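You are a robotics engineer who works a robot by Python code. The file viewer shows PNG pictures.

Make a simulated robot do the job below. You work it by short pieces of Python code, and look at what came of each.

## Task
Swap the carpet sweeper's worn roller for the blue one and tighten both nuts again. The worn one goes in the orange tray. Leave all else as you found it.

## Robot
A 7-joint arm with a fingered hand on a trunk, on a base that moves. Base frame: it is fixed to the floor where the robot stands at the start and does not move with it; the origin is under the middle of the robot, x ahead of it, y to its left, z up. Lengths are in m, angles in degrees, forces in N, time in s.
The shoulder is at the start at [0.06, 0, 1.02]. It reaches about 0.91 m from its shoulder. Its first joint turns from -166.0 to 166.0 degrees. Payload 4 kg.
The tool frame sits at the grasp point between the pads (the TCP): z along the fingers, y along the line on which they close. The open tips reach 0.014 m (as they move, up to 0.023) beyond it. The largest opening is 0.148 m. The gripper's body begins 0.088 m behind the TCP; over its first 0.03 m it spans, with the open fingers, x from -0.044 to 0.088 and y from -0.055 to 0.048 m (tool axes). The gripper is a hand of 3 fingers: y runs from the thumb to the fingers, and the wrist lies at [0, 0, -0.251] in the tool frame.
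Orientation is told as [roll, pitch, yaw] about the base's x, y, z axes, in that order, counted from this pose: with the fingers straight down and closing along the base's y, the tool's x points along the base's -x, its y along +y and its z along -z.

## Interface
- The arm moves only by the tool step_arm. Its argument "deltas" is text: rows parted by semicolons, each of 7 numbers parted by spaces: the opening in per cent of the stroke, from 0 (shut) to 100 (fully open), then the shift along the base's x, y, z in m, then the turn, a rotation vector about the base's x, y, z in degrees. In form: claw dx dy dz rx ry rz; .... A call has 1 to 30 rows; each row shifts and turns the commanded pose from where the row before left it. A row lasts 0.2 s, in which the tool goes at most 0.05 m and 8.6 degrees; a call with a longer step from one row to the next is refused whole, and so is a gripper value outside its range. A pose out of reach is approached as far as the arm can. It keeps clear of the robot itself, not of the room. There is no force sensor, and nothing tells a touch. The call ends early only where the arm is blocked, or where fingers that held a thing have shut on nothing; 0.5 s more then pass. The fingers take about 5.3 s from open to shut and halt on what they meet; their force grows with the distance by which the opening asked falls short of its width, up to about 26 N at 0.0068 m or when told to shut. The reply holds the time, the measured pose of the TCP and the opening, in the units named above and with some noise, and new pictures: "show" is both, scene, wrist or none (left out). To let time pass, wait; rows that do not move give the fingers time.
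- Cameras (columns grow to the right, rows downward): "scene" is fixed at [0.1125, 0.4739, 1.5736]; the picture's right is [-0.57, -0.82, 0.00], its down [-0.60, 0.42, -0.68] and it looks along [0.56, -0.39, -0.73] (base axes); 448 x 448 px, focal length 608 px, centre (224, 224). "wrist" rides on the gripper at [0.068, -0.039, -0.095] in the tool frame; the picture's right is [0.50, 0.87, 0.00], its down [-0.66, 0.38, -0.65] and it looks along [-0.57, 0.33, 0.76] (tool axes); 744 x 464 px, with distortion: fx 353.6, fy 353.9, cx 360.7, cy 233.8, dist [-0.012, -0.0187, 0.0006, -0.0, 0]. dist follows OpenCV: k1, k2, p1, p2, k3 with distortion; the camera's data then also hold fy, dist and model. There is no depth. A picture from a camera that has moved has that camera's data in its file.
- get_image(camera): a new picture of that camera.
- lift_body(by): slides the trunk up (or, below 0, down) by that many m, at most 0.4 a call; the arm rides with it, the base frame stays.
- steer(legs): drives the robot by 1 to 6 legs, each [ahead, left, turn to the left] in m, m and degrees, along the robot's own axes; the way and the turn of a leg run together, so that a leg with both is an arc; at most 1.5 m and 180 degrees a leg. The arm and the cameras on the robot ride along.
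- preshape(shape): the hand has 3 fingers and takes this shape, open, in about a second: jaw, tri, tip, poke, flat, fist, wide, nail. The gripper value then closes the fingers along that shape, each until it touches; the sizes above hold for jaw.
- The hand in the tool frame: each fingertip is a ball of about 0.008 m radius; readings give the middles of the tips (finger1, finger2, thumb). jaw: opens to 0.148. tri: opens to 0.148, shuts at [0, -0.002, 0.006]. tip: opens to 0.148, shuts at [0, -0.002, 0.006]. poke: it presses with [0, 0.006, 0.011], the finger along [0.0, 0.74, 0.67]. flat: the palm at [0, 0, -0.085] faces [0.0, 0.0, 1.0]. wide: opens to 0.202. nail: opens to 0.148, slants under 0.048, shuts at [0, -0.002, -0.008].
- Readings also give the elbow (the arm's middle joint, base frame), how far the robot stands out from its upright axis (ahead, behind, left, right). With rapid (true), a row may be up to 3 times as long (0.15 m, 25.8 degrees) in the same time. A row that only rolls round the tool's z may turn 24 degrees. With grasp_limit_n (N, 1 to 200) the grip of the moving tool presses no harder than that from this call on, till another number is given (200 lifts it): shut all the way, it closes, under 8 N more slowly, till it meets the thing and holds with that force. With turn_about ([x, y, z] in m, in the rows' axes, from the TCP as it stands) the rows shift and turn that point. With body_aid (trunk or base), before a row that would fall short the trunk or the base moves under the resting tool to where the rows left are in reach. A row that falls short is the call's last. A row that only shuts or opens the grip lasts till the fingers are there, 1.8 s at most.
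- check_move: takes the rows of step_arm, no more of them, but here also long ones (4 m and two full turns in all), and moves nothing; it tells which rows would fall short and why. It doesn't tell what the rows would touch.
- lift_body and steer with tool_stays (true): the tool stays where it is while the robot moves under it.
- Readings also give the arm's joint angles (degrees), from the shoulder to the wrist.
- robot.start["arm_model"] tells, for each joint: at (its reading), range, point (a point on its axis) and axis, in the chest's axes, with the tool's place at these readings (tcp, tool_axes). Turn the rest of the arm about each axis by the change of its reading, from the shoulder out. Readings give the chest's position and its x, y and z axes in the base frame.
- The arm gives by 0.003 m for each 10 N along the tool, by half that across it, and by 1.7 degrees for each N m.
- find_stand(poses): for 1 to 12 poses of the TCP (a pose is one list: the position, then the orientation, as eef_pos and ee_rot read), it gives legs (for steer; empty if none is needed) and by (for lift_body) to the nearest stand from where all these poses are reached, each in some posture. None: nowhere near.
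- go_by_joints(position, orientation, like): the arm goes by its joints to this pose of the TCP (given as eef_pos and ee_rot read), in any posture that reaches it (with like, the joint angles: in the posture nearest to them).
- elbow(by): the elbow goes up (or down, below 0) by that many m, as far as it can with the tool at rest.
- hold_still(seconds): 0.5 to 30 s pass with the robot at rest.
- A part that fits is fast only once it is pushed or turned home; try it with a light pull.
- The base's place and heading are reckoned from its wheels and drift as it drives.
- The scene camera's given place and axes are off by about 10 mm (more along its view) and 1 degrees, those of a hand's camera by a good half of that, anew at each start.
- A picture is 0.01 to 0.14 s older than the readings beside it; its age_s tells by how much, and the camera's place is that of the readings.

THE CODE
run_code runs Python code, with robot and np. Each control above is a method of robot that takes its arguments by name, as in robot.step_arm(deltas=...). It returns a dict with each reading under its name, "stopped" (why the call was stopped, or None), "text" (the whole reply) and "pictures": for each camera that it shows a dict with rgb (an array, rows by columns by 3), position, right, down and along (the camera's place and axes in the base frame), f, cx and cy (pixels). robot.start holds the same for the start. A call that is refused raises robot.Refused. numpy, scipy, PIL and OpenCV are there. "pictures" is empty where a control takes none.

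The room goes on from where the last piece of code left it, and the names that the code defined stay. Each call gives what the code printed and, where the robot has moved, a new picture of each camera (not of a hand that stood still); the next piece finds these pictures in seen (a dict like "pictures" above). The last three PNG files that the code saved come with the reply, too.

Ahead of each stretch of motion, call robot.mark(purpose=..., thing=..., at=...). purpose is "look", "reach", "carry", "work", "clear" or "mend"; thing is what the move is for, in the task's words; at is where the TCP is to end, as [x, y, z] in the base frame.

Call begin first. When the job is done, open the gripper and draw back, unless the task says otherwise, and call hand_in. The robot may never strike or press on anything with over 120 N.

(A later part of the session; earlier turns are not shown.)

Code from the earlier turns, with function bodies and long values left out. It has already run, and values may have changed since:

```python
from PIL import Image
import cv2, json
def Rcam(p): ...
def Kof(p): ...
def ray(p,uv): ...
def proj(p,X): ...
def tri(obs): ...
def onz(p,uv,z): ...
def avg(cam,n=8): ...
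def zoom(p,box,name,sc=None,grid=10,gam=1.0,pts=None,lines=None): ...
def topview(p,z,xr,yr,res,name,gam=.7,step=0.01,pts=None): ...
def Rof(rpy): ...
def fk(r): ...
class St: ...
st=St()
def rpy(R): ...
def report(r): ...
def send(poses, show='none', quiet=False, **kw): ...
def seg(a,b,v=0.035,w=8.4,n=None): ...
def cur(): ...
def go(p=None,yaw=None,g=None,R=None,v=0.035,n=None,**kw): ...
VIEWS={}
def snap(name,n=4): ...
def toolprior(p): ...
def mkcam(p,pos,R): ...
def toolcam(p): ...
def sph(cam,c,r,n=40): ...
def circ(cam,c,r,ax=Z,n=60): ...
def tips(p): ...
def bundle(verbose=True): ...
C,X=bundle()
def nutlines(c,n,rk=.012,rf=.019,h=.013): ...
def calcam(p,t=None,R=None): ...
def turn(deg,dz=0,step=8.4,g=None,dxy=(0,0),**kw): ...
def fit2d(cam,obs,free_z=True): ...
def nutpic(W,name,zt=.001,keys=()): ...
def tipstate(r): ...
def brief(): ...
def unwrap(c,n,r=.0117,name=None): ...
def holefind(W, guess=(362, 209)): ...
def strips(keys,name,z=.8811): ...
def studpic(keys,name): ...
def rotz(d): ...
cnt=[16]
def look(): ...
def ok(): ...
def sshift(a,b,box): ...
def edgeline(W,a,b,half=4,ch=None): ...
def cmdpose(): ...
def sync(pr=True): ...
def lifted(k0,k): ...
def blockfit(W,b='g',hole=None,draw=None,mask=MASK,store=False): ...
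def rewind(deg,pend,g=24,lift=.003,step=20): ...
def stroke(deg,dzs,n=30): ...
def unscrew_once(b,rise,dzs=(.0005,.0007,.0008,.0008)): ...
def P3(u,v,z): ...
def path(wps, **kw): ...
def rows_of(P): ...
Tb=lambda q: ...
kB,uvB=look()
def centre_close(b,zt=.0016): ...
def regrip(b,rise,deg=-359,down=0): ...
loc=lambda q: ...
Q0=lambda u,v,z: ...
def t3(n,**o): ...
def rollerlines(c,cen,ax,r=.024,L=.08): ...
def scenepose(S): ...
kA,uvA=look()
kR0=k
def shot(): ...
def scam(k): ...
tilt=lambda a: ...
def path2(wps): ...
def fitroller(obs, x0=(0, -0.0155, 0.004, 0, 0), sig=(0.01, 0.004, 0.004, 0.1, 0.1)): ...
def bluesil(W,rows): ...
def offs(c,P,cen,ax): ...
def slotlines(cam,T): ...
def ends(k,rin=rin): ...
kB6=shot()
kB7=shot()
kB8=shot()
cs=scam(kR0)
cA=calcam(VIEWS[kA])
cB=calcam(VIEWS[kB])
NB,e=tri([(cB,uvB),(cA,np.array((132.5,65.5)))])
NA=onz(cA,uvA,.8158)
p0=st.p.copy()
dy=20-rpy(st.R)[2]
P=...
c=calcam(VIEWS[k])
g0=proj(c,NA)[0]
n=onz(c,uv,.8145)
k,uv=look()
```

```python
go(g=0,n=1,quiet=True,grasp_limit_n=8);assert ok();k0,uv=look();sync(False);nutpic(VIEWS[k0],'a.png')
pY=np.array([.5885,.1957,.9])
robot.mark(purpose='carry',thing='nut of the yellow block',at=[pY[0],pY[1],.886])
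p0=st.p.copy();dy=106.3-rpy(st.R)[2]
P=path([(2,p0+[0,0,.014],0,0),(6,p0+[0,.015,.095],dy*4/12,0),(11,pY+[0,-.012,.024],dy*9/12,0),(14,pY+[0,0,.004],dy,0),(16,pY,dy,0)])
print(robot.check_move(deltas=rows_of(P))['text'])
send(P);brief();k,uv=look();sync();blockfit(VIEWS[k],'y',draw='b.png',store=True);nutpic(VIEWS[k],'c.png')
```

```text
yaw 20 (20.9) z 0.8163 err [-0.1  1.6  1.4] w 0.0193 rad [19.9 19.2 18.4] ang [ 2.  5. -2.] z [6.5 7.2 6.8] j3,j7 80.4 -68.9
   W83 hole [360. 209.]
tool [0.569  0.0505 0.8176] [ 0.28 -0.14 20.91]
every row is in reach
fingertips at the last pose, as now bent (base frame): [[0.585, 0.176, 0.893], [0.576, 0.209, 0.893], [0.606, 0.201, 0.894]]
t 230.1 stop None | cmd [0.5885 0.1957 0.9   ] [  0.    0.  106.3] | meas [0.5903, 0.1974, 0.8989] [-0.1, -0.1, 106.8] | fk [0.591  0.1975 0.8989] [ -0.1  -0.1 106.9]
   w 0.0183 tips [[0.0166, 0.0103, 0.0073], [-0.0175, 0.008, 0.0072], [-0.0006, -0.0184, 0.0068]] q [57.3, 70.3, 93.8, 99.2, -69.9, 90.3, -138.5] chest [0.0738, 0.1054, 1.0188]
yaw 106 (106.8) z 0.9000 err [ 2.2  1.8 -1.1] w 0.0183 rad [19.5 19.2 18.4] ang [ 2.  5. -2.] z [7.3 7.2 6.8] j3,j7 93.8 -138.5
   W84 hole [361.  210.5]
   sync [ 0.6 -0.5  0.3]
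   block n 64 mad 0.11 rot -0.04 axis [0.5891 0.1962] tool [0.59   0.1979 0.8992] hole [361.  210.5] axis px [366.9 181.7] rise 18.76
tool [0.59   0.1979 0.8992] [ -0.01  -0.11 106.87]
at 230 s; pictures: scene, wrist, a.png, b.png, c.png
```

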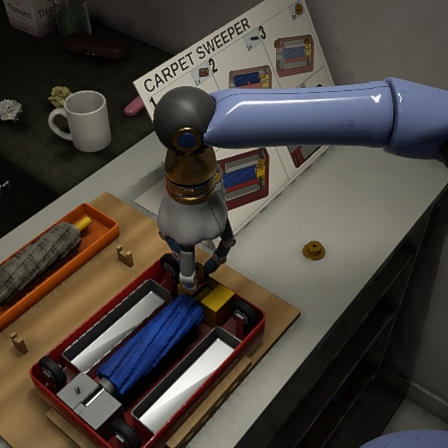

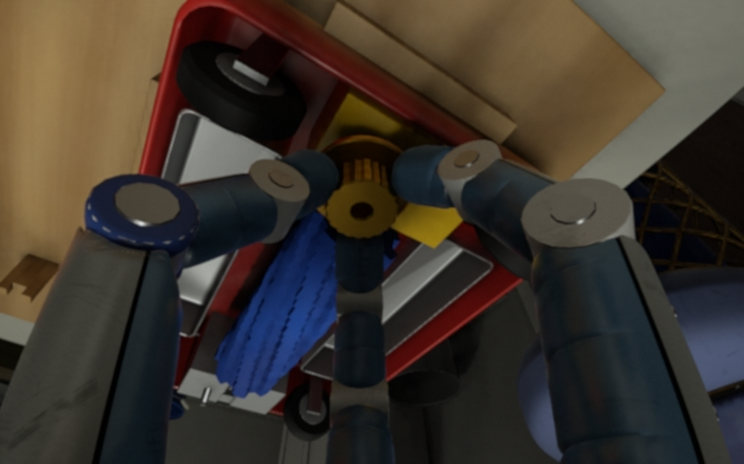

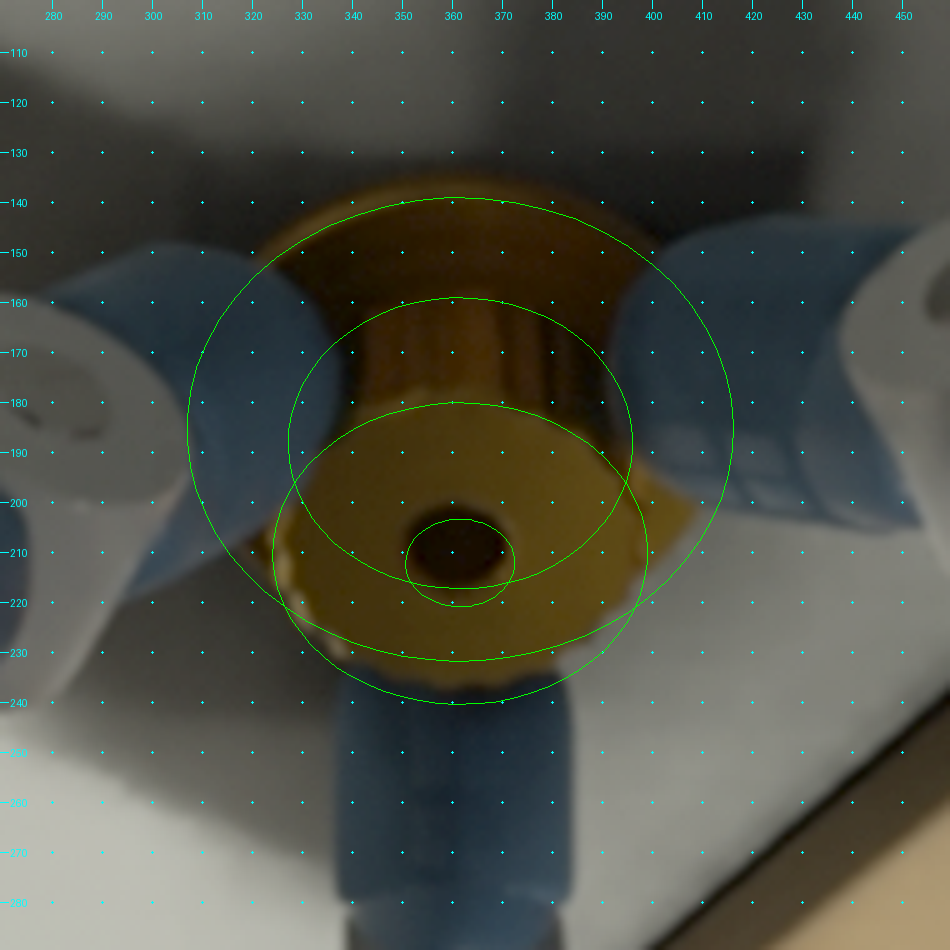

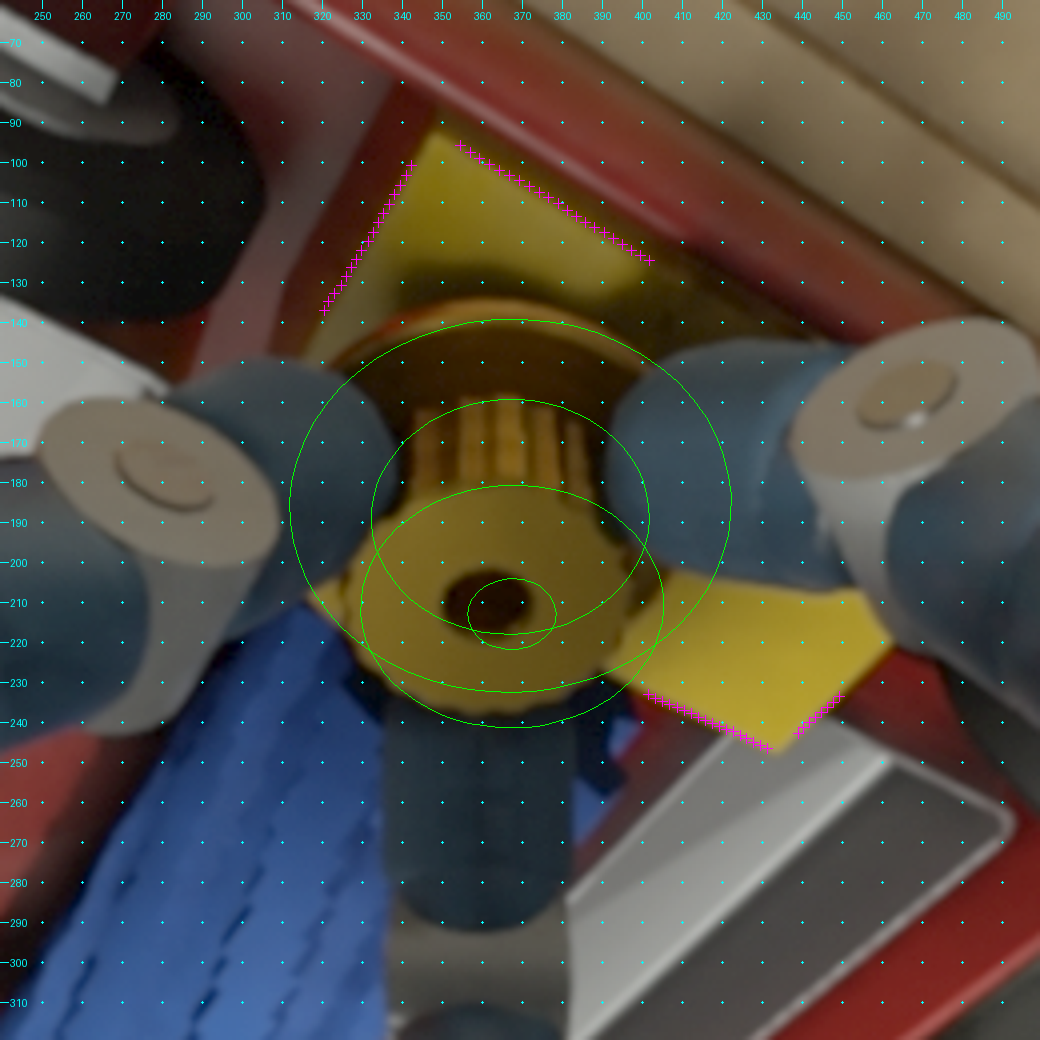

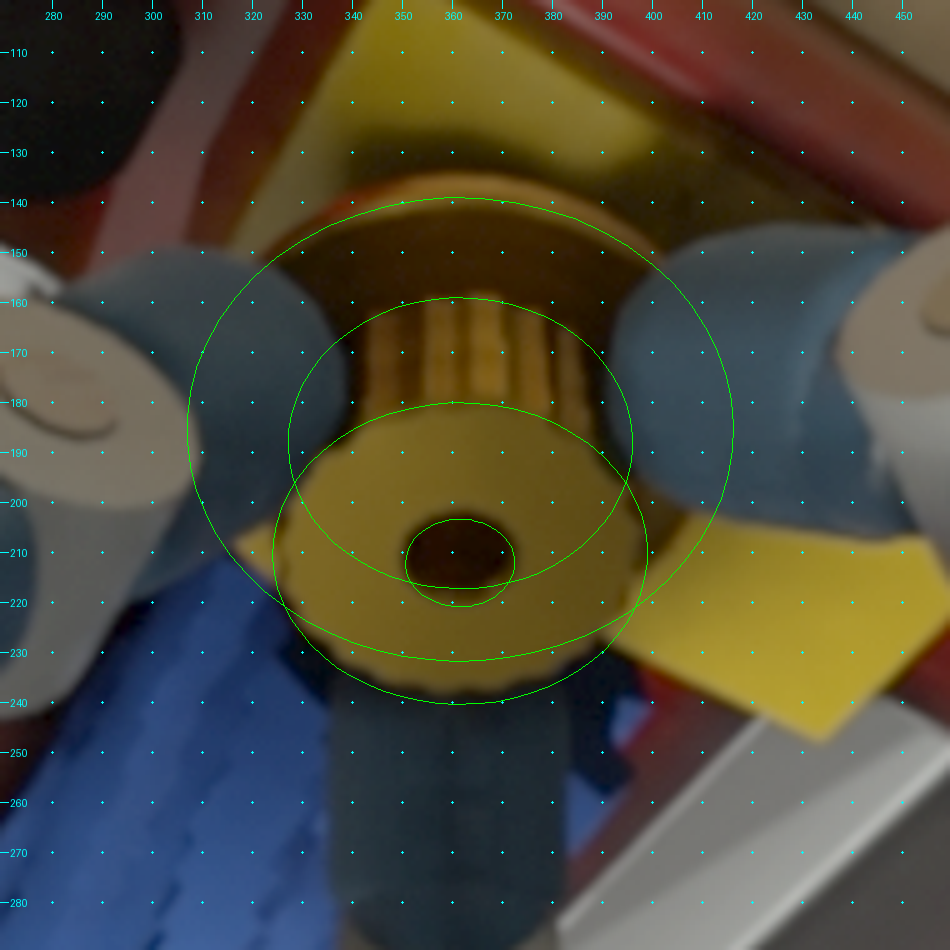

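```python
def nuterr(k,b,zt=.0018):
    W=VIEWS[k];ax,rise,t=blockfit(W,b,store=True);n=onz(calcam(W),holefind(W),t[2]-zt);d=ax-n;d[2]=0;print('   to stud',(d*1000).round(2),'nut bottom z',round(n[2]-.016,4));return d
d=nuterr(k,'y')
go(st.p+d*.9-[0,0,.0025],n=2,quiet=True);brief();k,uv=look();d=nuterr(k,'y')
```

```text
block n 64 mad 0.11 rot -0.03 axis [0.5891 0.1962] tool [0.59   0.1979 0.8992] hole [361.  210.5] axis px [366.9 181.7] rise 18.76
   to stud [-1.16 -1.74  0.  ] nut bottom z 0.8814
yaw 106 (106.8) z 0.8978 err [ 1.4  1.7 -1. ] w 0.0183 rad [19.5 19.2 18.4] ang [ 2.  5. -2.] z [7.3 7.2 6.8] j3,j7 93.7 -138.4
   W85 hole [361.  210.5]
   block n 64 mad 0.1 rot -0.18 axis [0.5892 0.1954] tool [0.5889 0.195  0.8967] hole [361.  210.5] axis px [359.9 186.5] rise 15.1
   to stud [0.18 0.41 0.  ] nut bottom z 0.8789
at 231 s; pictures: scene, wrist
```

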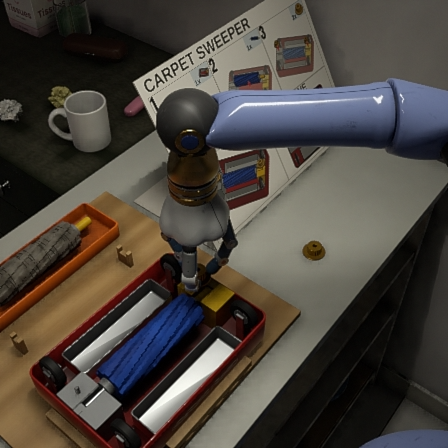

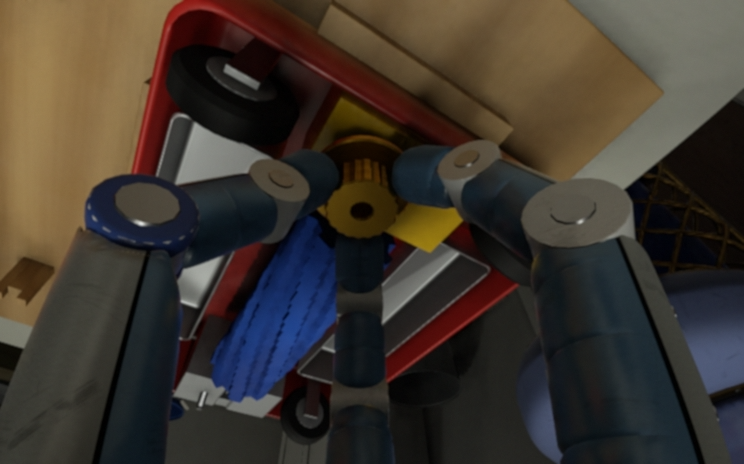

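```python
go(st.p+d*.6-[0,0,.0055],n=3,quiet=True);brief();k,uv=look();d=nuterr(k,'y')
if np.linalg.norm(uv-[361,210.5])<2.1 and np.linalg.norm(d)<.0013:
    go(st.p+d*.4-[0,0,.0055],n=3,quiet=True);brief();k,uv=look();d=nuterr(k,'y')
nutpic(VIEWS[k],'a.png')
```

```text
yaw 106 (106.8) z 0.8923 err [ 0.9  1.2 -1.8] w 0.0181 rad [19.5 19.2 18.4] ang [ 2.  5. -2.] z [7.3 7.2 6.8] j3,j7 93.1 -138.3
   W86 hole [360.5 211. ]
   block n 60 mad 0.1 rot 0.1 axis [0.5902 0.1963] tool [0.5887 0.1956 0.8904] hole [360.5 211. ] axis px [357.3 195.1] rise 9.28
   to stud [1.26 0.37 0.  ] nut bottom z 0.8726
tool [0.5887 0.1956 0.8904] [ -0.03  -0.14 106.86]
at 232 s; pictures: scene, wrist, a.png
```

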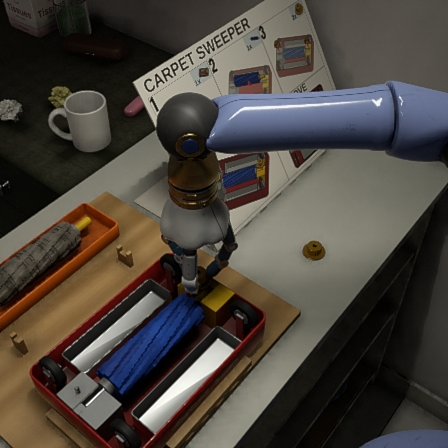

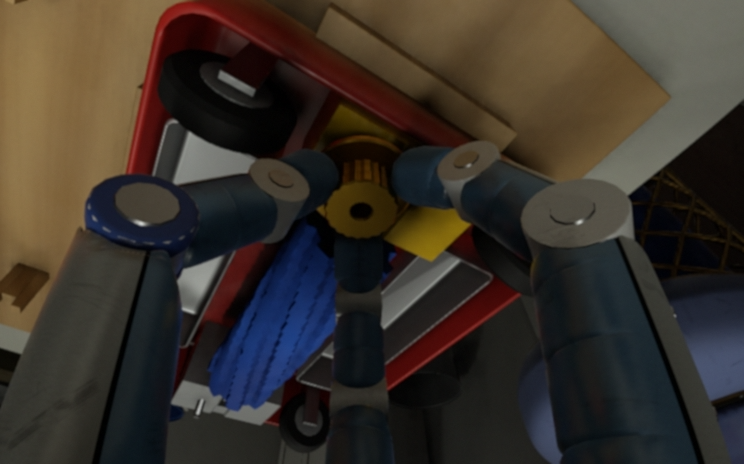

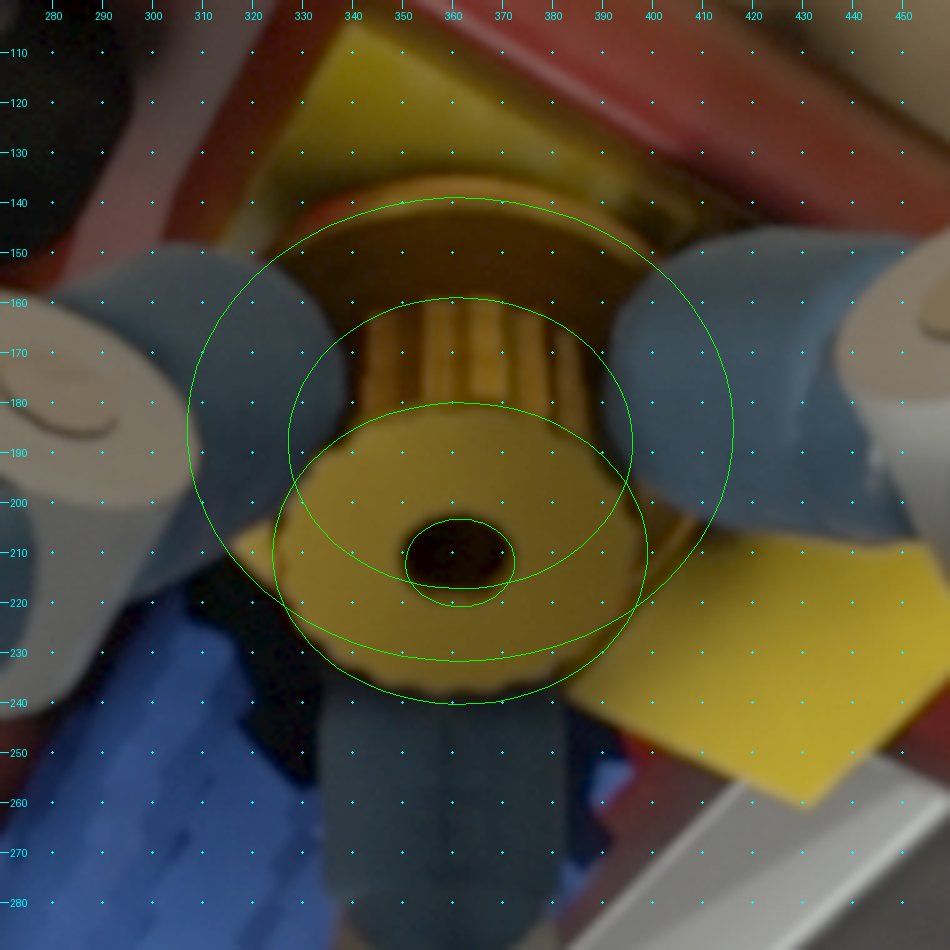

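```python
p0=st.p+d*.8
send([(0,p0-[0,0,dz],st.R) for dz in(.001,.003,.005)],quiet=True);brief();k,uv=look();d=nuterr(k,'y');nutpic(VIEWS[k],'a.png')
print(sshift(VIEWS['W84']['scene'],VIEWS[k]['scene'],(225,320,265,350)))
```

```text
yaw 106 (106.8) z 0.8873 err [0.4 1.2 0.2] w 0.018 rad [19.5 18.6 18.4] ang [ 2.  4. -2.] z [7.3 6.7 6.8] j3,j7 92.7 -138.3
   W87 hole [359.  209.5]
   block n 55 mad 0.11 rot -0.09 axis [0.5901 0.1956] tool [0.5892 0.1952 0.8874] hole [359.  209.5] axis px [358.6 200.5] rise 5.02
   to stud [0.05 0.16 0.  ] nut bottom z 0.8696
tool [0.5892 0.1952 0.8874] [  0.07  -0.14 106.84]
[0.   0.01 1.  ]
at 233 s; pictures: scene, wrist, a.png
```

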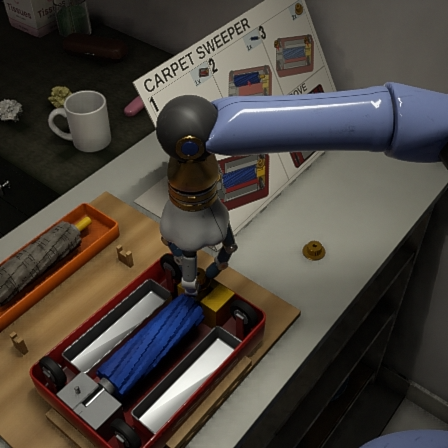

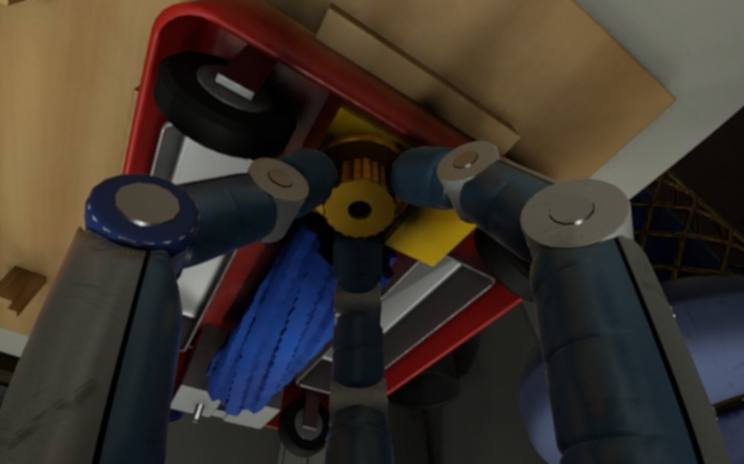

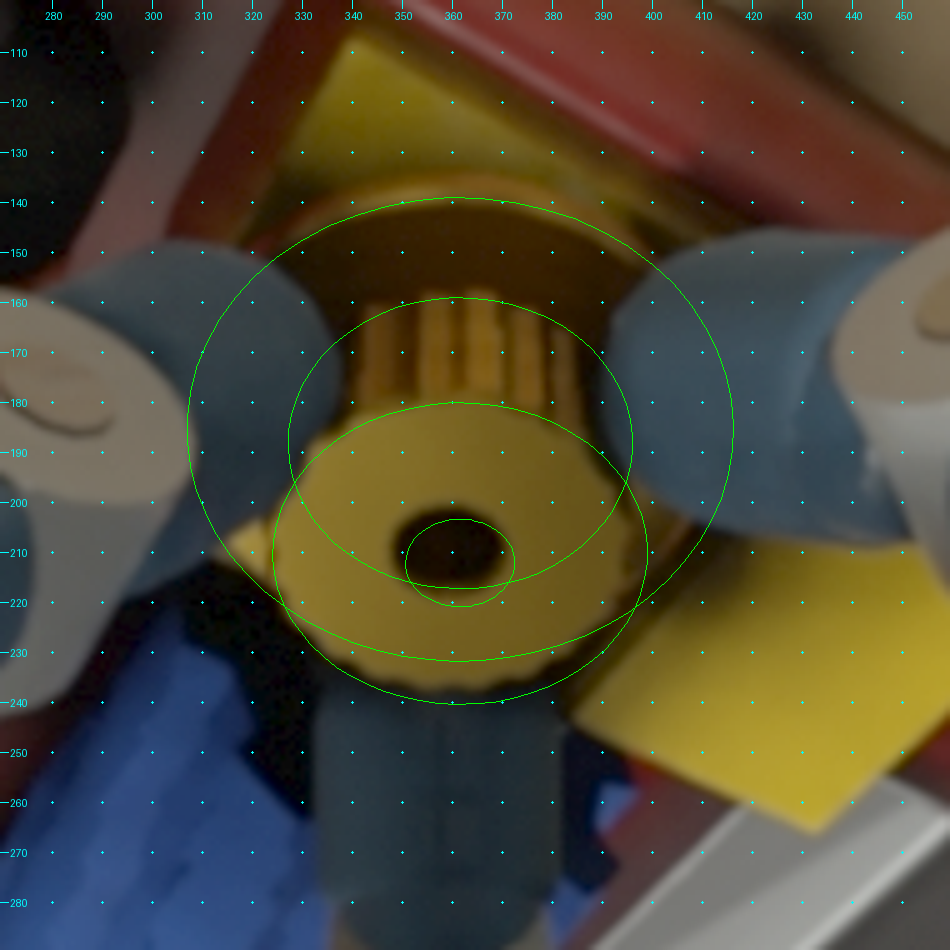

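```python
robot.mark(purpose='work',thing='nut of the yellow block',at=[.5893,.1957,.8822])
sync();print(st.r["joints allow a turn about the tool's z of"])
turn(-60,-.0005,dxy=(.0003,.0006),quiet=True);assert ok();k,uv=look()
stroke(-275,(-.0003,-.0004,-.0003),n=26);assert ok();k,uv=look();sync();blockfit(VIEWS[k],'y');print(st.r['joint angles'])
nutpic(VIEWS[k],'a.png')
```

```text
sync [0.2 0.5 0.1]
[360.0, -30.0]
yaw 46 (47.0) z 0.8869 err [0.3 0.9 1.1] w 0.0181 rad [19.5 18.6 18.4] ang [ 2.  4. -2.] z [7.3 6.7 6.8] j3,j7 86.8 -81.1
   W88 hole [359.5 209. ]
yaw 131 (132.2) z 0.8859 err [-0.1 -0.   1.8] w 0.018 rad [19.5 18.7 18.4] ang [ 2.  4. -2.] z [7.3 6.7 6.8] j3,j7 37.8 165.0
   W89 hole [359.  208.5]
   sync [-0.5  0.1 -0.3]
   block n 49 mad 0.13 rot -1.09 axis [0.5889 0.1954] tool [0.5891 0.195  0.8871] hole [359.  208.5] axis px [360.7 203.1] rise 2.98
[35.1, 31.7, 37.8, 100.2, -22.7, 56.0, 165.0]
tool [0.5891 0.195  0.8871] [ -0.04  -0.1  132.3 ]
at 241 s; pictures: scene, wrist, a.png
```

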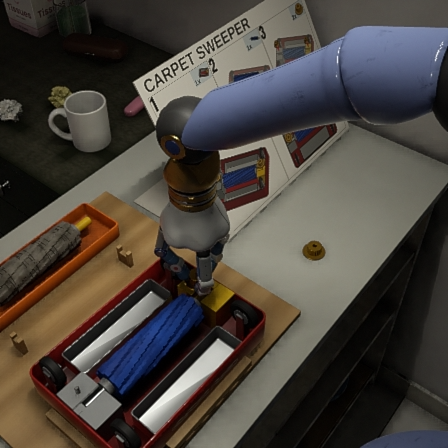

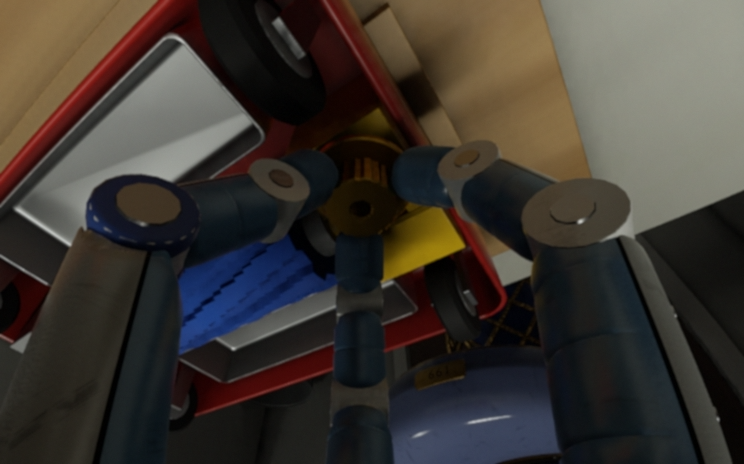

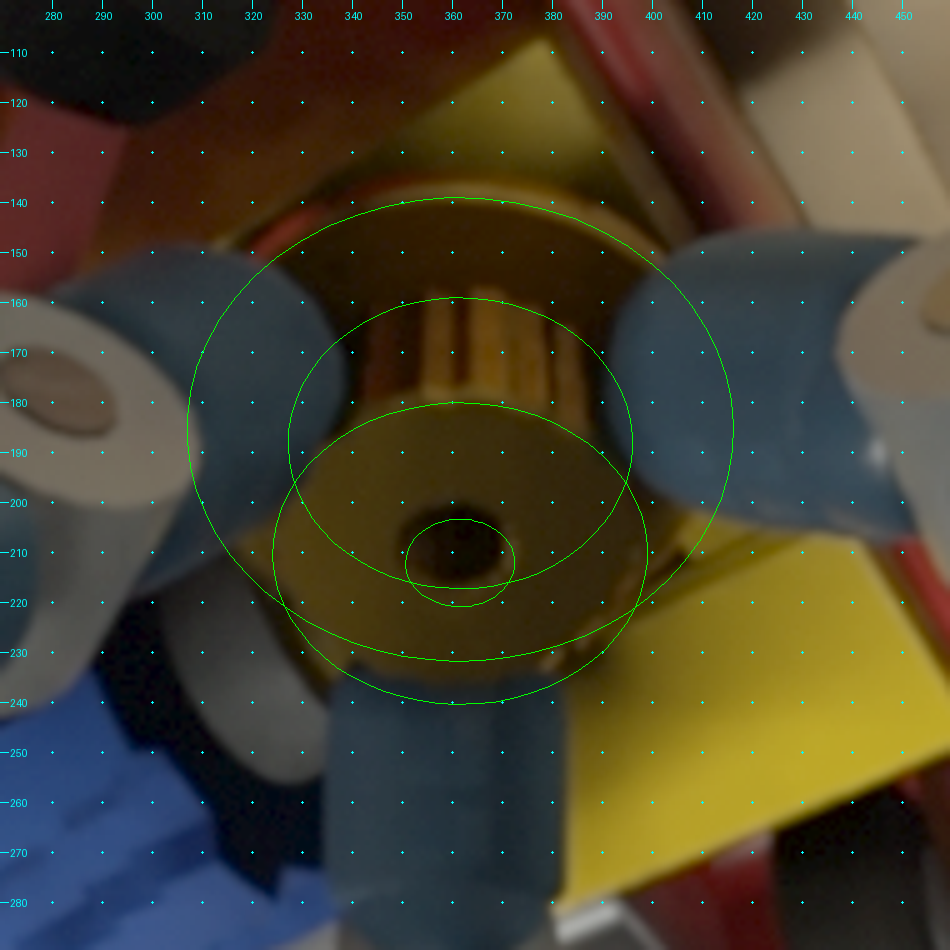

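```python
def regrip(b,rise,deg,xy=None):
    if xy is None:xy,_,t=blockfit(VIEWS['W%d'%cnt[0]],b,store=True)
    zg=.8805+rise*.001+.0014
    go(g=24,n=1,quiet=True);sync(False)
    rewind(deg,[xy[0],xy[1],zg]);brief();sync(False);k=look()[0];blockfit(VIEWS[k],b,store=True);return k
k=regrip('y',3.8,340,xy=(.5890,.1957));print(st.r['joint angles'])
nutpic(VIEWS[k],'a.png');studpic(['W42','W48','W51','W54',k],'b.png')
```

```text
yaw 111 (112.3) z 0.8857 err [-0.1  0.7  1.4] w 0.0363 rad [25.6 26.2 26.3] ang [-0.  0.  1.] z [6.4 6.1 4.9] j3,j7 92.7 -143.4
   W90 hole [360. 209.]
   block n 57 mad 0.12 rot -0.39 axis [0.5886 0.1962] tool [0.5884 0.1965 0.8865] hole [360. 209.] axis px [361.7 202.5] rise 3.6
[57.6, 71.1, 92.7, 100.6, -71.0, 89.0, -143.4]
tool [0.5884 0.1965 0.8865] [ -0.05  -0.02 112.39]
at 246 s; pictures: scene, wrist, a.png, b.png
```

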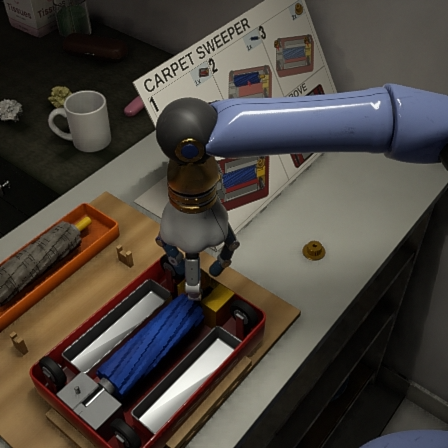

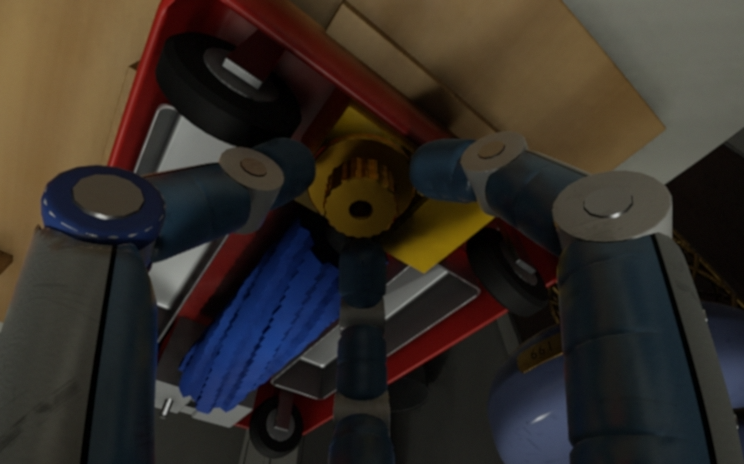

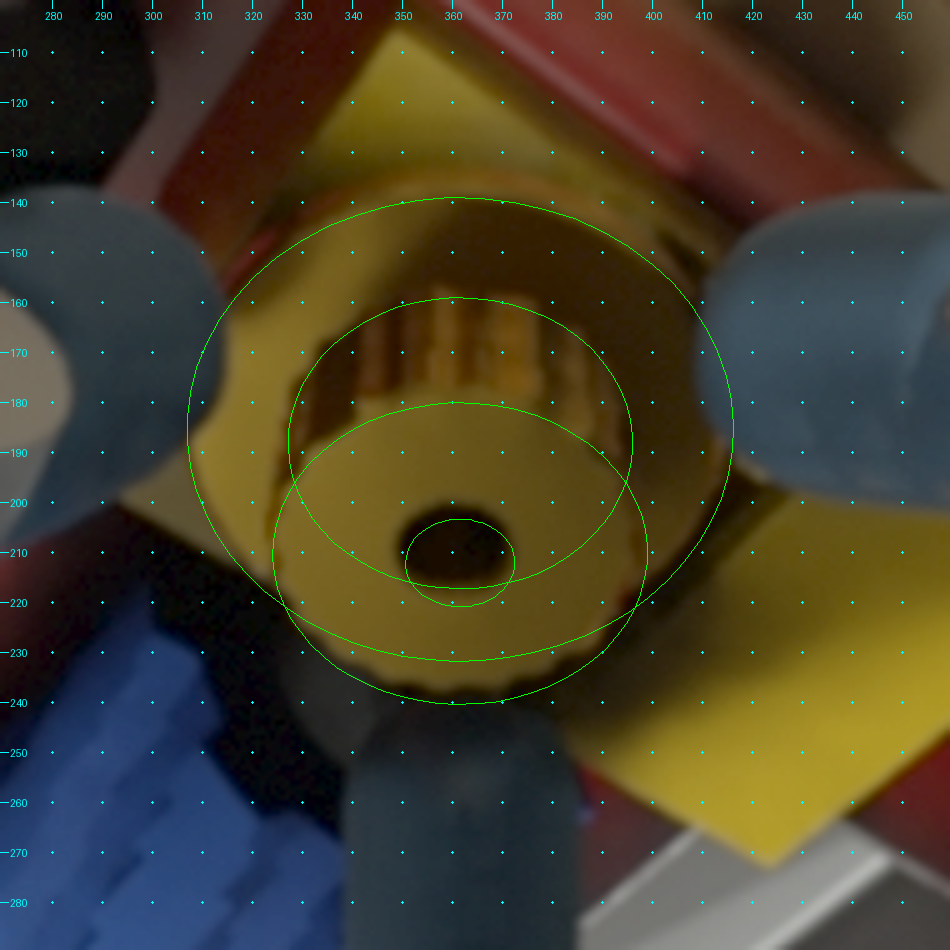

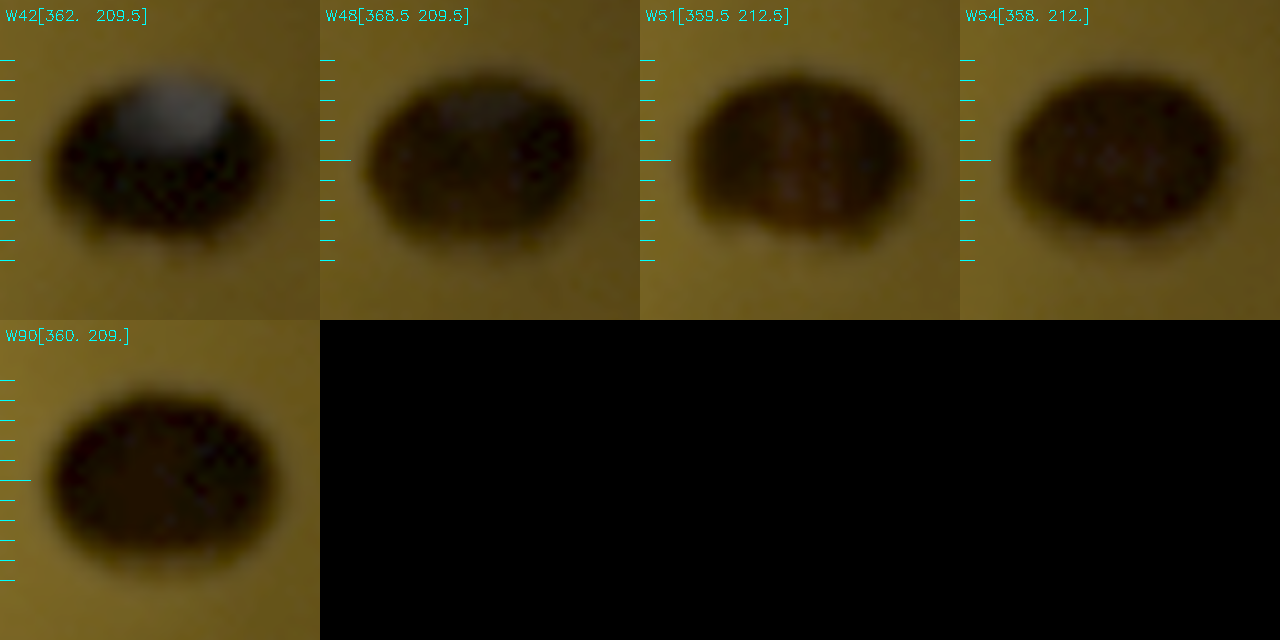

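```python
def centre_close(b):
    W=VIEWS['W%d'%cnt[0]];ax,rise,t=blockfit(W,b,store=True)
    d=np.r_[(ax-t)[:2],0];dz=min(0,.8805+(rise-BIAS[b])*.001+.0019-t[2])
    if np.linalg.norm(d)>.0045:raise RuntimeError('far off')
    if np.linalg.norm(d)>.0007 or dz<-.0006:
        pn=st.p+d+[0,0,max(dz,-.0012)];pn[:2]=(pn[:2]+ax[:2])/2
        send([(0,pn,st.R),(0,pn,st.R)],quiet=True)
    else:go(g=0,n=1,quiet=True)
    k,uv=look();sync(False)
    if not ok():raise RuntimeError('grip')
    return k
BIAS={'y':.1,'g':0}
for rise in(2.6,1.65):
    centre_close('y');stroke(-340,(-.0003,-.0003,-.0003));assert ok();kb,_=look();sync(False)
    assert abs(tipstate(st.r)[1]).max()<14
    k=regrip('y',rise,340)
nutpic(VIEWS[k],'a.png');studpic(['W42','W48','W51',k],'b.png')
```

```text
block n 57 mad 0.12 rot -0.41 axis [0.5886 0.1962] tool [0.5884 0.1965 0.8865] hole [360. 209.] axis px [361.7 202.5] rise 3.6
   W91 hole [360.5 208.5]
yaw 111 (112.1) z 0.8857 err [0.3 0.6 1.7] w 0.0202 rad [20.8 18.1 18.5] ang [-1. -0.  1.] z [5.9 6.8 5.2] j3,j7 92.7 -143.3
yaw 131 (132.1) z 0.8848 err [0.4 0.1 1.3] w 0.0215 rad [20.8 19.6 18.5] ang [-1. -5.  1.] z [5.9 5.4 5.2] j3,j7 35.2 164.3
   W92 hole [360.5 209.5]
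   block n 48 mad 0.15 rot -0.91 axis [0.5886 0.1959] tool [0.5891 0.196  0.8855] hole [360.5 209.5] axis px [362.1 206. ] rise 1.89
yaw 111 (112.1) z 0.8845 err [ 1.2 -0.8 -0.4] w 0.0378 rad [24.9 26.2 26.4] ang [0. 2. 0.] z [6.2 3.8 5. ] j3,j7 91.9 -143.6
   W93 hole [360.  212.5]
   block n 52 mad 0.1 rot -0.31 axis [0.5892 0.1955] tool [0.5892 0.1954 0.8843] hole [360.  212.5] axis px [361.4 207.3] rise 2.8
   block n 52 mad 0.1 rot -0.29 axis [0.5892 0.1955] tool [0.5892 0.1954 0.8843] hole [360.  212.5] axis px [361.4 207.3] rise 2.8
   W94 hole [360.5 212. ]
yaw 111 (112.0) z 0.8844 err [1.3 0.1 0.2] w 0.0219 rad [20.5 20.2 17.9] ang [-2. -1. -1.] z [6.1 5.9 6.2] j3,j7 92.0 -143.5
yaw 131 (131.8) z 0.8835 err [ 0.5  0.1 -0.5] w 0.0214 rad [20.6 19.8 17.1] ang [-4. -7.  1.] z [6.7 5.4 5.9] j3,j7 34.5 164.1
   W95 hole [363. 211.]
   block n 52 mad 0.15 rot -0.85 axis [0.5891 0.1957] tool [0.5893 0.196  0.8834] hole [363. 211.] axis px [362.6 209. ] rise 1.05
yaw 111 (112.4) z 0.8835 err [ 0.2 -0.3 -0.7] w 0.0355 rad [25.8 25.  25. ] ang [-0.  0.  0.] z [5.8 6.5 4.4] j3,j7 91.4 -144.0
   W96 hole [361.5 212.5]
   block n 54 mad 0.11 rot -0.13 axis [0.5895 0.1954] tool [0.5894 0.1956 0.883 ] hole [361.5 212.5] axis px [361.8 209. ] rise 1.86
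tool [0.5894 0.1956 0.883 ] [ -0.08  -0.   112.43]
at 272 s; pictures: scene, wrist, a.png, b.png
```

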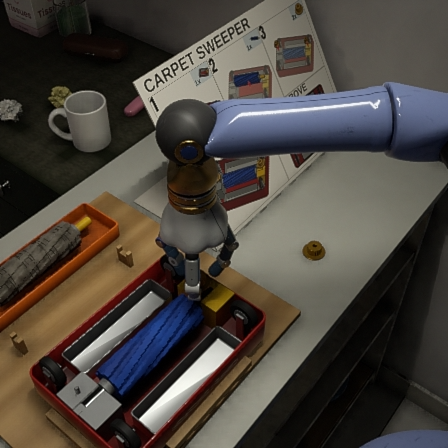

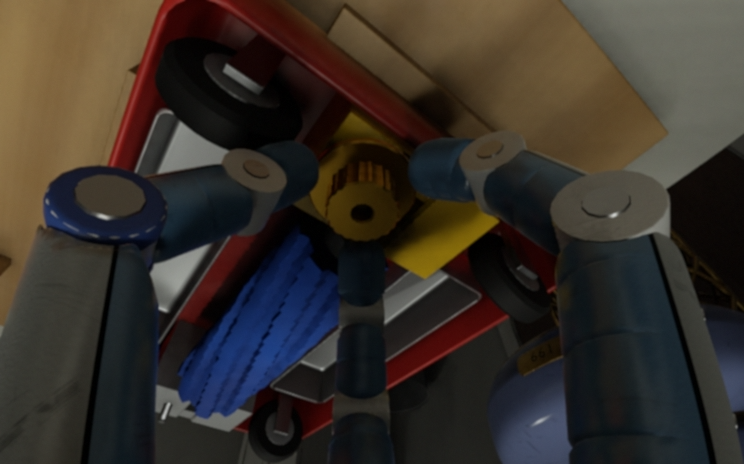

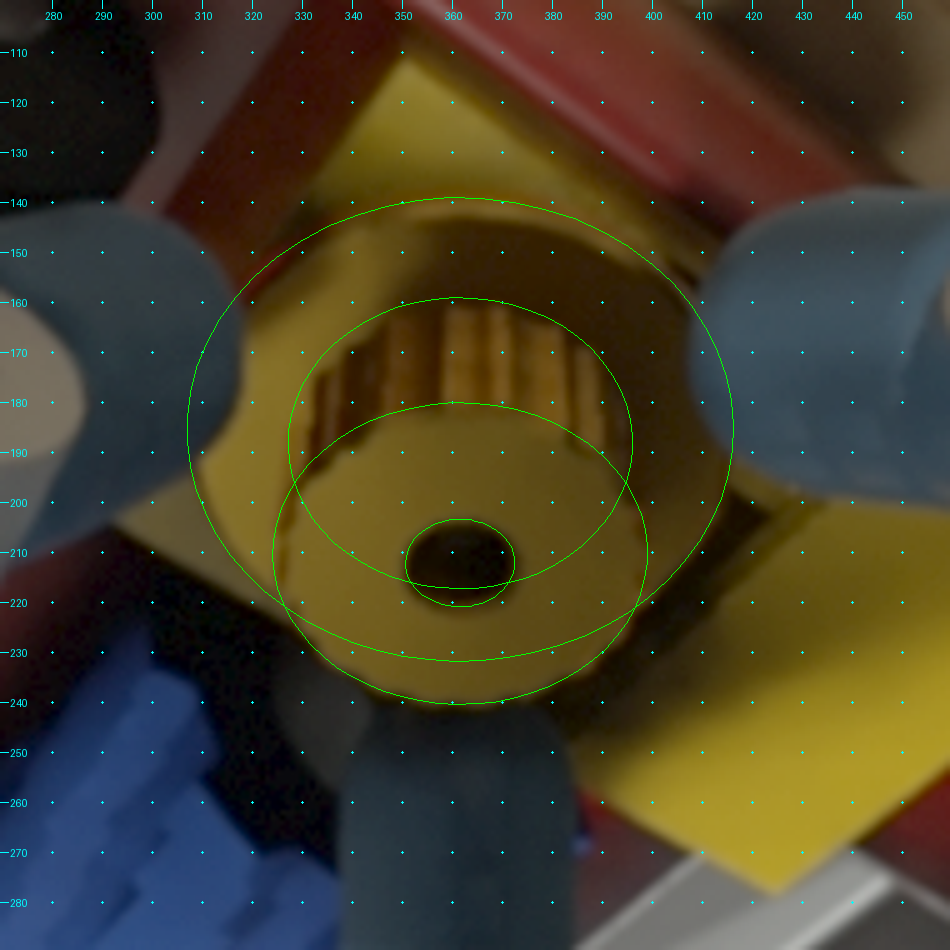

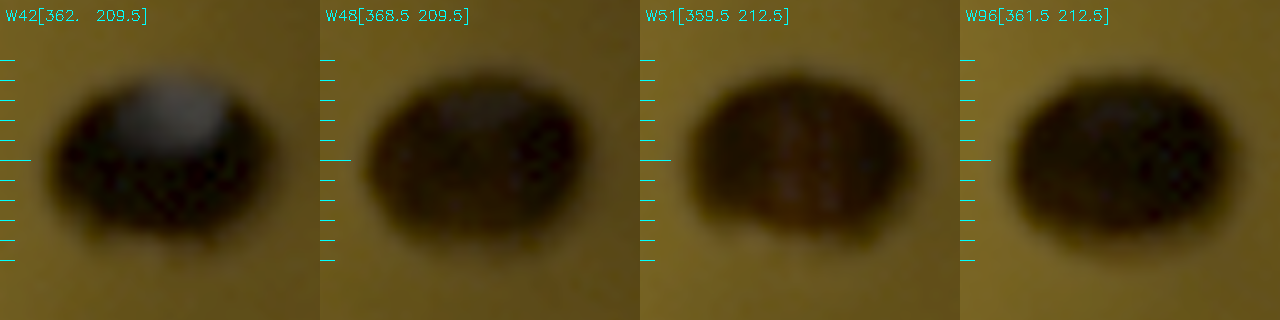

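```python
centre_close('y');stroke(-340,(-.0003,-.0003,-.0003));assert ok();kb,_=look();sync(False)
assert abs(tipstate(st.r)[1]).max()<14
k=regrip('y',.6,340);kY5=k
kk=[centre_close('y')];a0_=tipstate(st.r)[1][:2].mean();tot=0
for stp in(75,33,33,33,25,25,25,25,25):
    turn(-stp,-stp/360*.001,quiet=True);tot+=stp;good=ok();kk.append(look()[0]);lag=a0_-tipstate(st.r)[1][:2].mean();print('   turned',tot,'lag',round(lag,1))
    if lag>7 or not good:break
nutpic(VIEWS[kk[-1]],'a.png');strips(kk[-7:],'b.png')
```

```text
block n 53 mad 0.1 rot -0.11 axis [0.5895 0.1954] tool [0.5894 0.1956 0.883 ] hole [361.5 212.5] axis px [361.7 209. ] rise 1.86
   W97 hole [363.  209.5]
yaw 111 (112.6) z 0.8833 err [-0.4  0.3  1. ] w 0.0198 rad [21.4 19.7 18.2] ang [ 2. -1. -0.] z [5.5 7.1 6.3] j3,j7 91.4 -144.1
yaw 131 (132.0) z 0.8824 err [-0.   0.1  1.2] w 0.0189 rad [21.7 19.8 17.2] ang [-7. -9.  0.] z [6.1 7.7 6.3] j3,j7 34.5 163.8
   W98 hole [363. 208.]
   block n 51 mad 0.14 rot -1.22 axis [0.589  0.1954] tool [0.5892 0.1961 0.8835] hole [363. 208.] axis px [363.7 208.5] rise -0.26
yaw 111 (112.4) z 0.8825 err [0.3 0.2 0.2] w 0.034 rad [25.5 24.6 25.2] ang [1. 3. 1.] z [5.4 6.5 5.8] j3,j7 91.6 -143.7
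   W99 hole [361.  210.5]
   block n 54 mad 0.11 rot -0.0 axis [0.5892 0.1958] tool [0.5887 0.196  0.8828] hole [361.  210.5] axis px [361.3 208.5] rise 1.03
   block n 54 mad 0.09 rot 0.01 axis [0.5892 0.1958] tool [0.5887 0.196  0.8828] hole [361.  210.5] axis px [361.3 208.5] rise 1.03
   W100 hole [360.5 208. ]
yaw 111 (112.3) z 0.8827 err [-0.2  0.7  0.5] w 0.0199 rad [21.2 18.9 17.7] ang [-1.  1. -1.] z [6.9 6.3 6.3] j3,j7 91.6 -143.7
yaw 36 (37.4) z 0.8825 err [0.3 0.7 0.9] w 0.0206 rad [20.4 18.9 18.6] ang [-0.  1. -2.] z [6.5 6.3 6.2] j3,j7 84.8 -71.9
   W101 hole [360.5 208.5]
   turned 75 lag -0.3
yaw 3 (4.6) z 0.8824 err [0.6 0.4 0.5] w 0.0208 rad [20.1 19.4 17.5] ang [-12. -16.  -1.] z [6.3 5.7 6.1] j3,j7 80.4 -41.5
   W102 hole [360. 209.]
   turned 108 lag 14.4
tool [0.59   0.1962 0.883 ] [ 0.3  -0.14  4.58]
W100 [360.5 208. ]
W101 [360.5 208.5]
W102 [360. 209.]
at 290 s; pictures: scene, wrist, a.png, b.png
```

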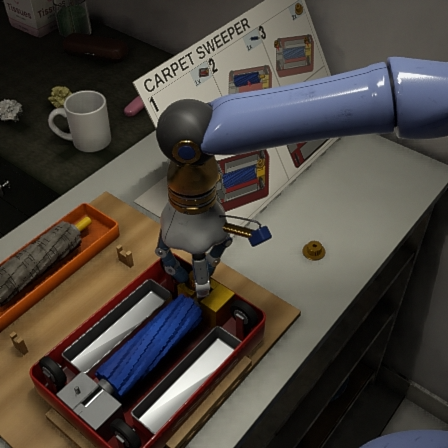

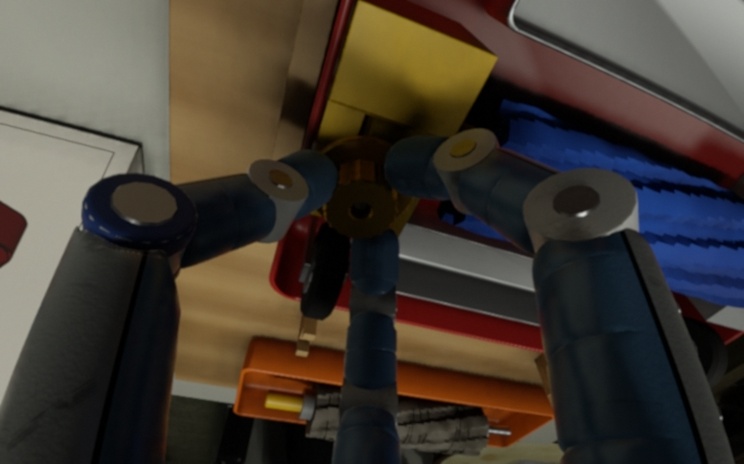

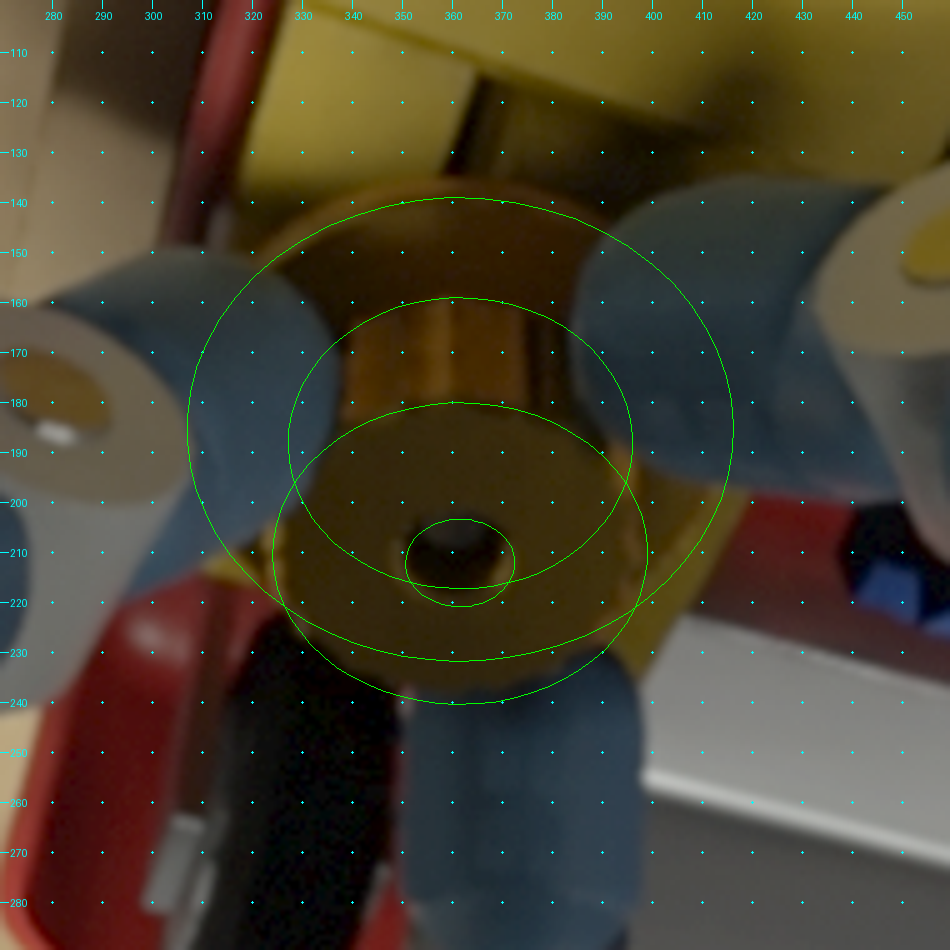

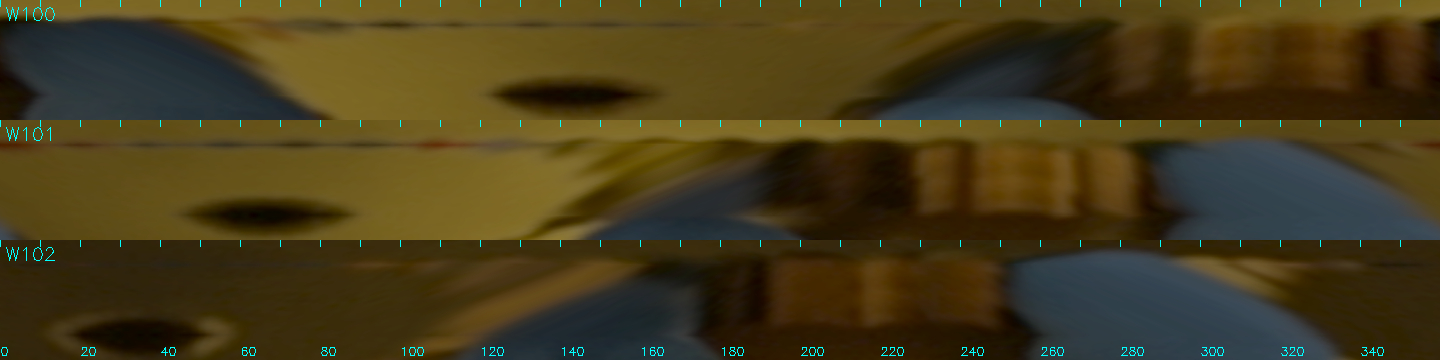

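```python
def strips2(keys,name,lo=None,span=180):
    ims=[]
    if lo is None:lo=(np.mean([VIEWS[k]['r']['ee_rot'][2] for k in keys])+210-span/2)//10*10
    for k in keys:
        c=calcam(VIEWS[k]);uv=holefind(VIEWS[k]);a=unwrap(c,onz(c,uv,c['tool'][0][2]-.002));a=np.roll(a,-int(lo*4)%1440,1)[:,:span*4].astype(float)
        m=int(((VIEWS[k]['r']['ee_rot'][2]+210-lo)%360)*4);ref=np.percentile(a[30:90,max(0,m-100):m+100,0],97)
        a=cv2.resize(np.clip(a*220/ref,0,255).astype(np.uint8),(1440,130));cv2.putText(a,k+' %.0f'%VIEWS[k]['r']['ee_rot'][2],(5,25),0,.6,(0,255,255),1)
        for d in range(0,span,10):
            x=int(d*1440/span);cv2.line(a,(x,0),(x,8),(0,255,255));cv2.putText(a,str(int(lo+d)%360),(x,126),0,.35,(0,255,255),1)
        ims.append(a)
    Image.fromarray(np.vstack(ims)).save(name)
for stp in(14,12,8):
    turn(-stp,0,quiet=True);tot+=stp;good=ok();kk.append(look()[0]);lag=a0_-tipstate(st.r)[1][:2].mean();print('   turned',tot,'lag',round(lag,1))
    if not good:break
nutpic(VIEWS[kk[-1]],'a.png');strips2(kk[-5:],'b.png')
```

```text
yaw -11 (-8.9) z 0.8824 err [ 0.5 -0.   0.5] w 0.0208 rad [20.3 19.6 17.5] ang [-15. -19.  -1.] z [6.2 6.3 6.1] j3,j7 78.9 -28.9
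   W103 hole [359. 209.]
   turned 122 lag 17.3
yaw -23 (-21.3) z 0.8824 err [-0.   1.   0.5] w 0.0208 rad [20.5 20.4 17.5] ang [-22. -23.  -1.] z [6.3 6.8 6.1] j3,j7 77.5 -17.3
   W104 hole [358. 211.]
   turned 134 lag 22.7
yaw -31 (-28.9) z 0.8824 err [-0.2  1.5  0.5] w 0.0208 rad [19.2 20.8 17.5] ang [-25. -30.  -1.] z [4.5 5.5 6.1] j3,j7 76.0 -10.4
   W105 hole [356. 214.]
   turned 142 lag 27.8
tool [0.589  0.1977 0.8828] [ -0.07   0.17 -28.91]
at 291 s; pictures: scene, wrist, a.png, b.png
```

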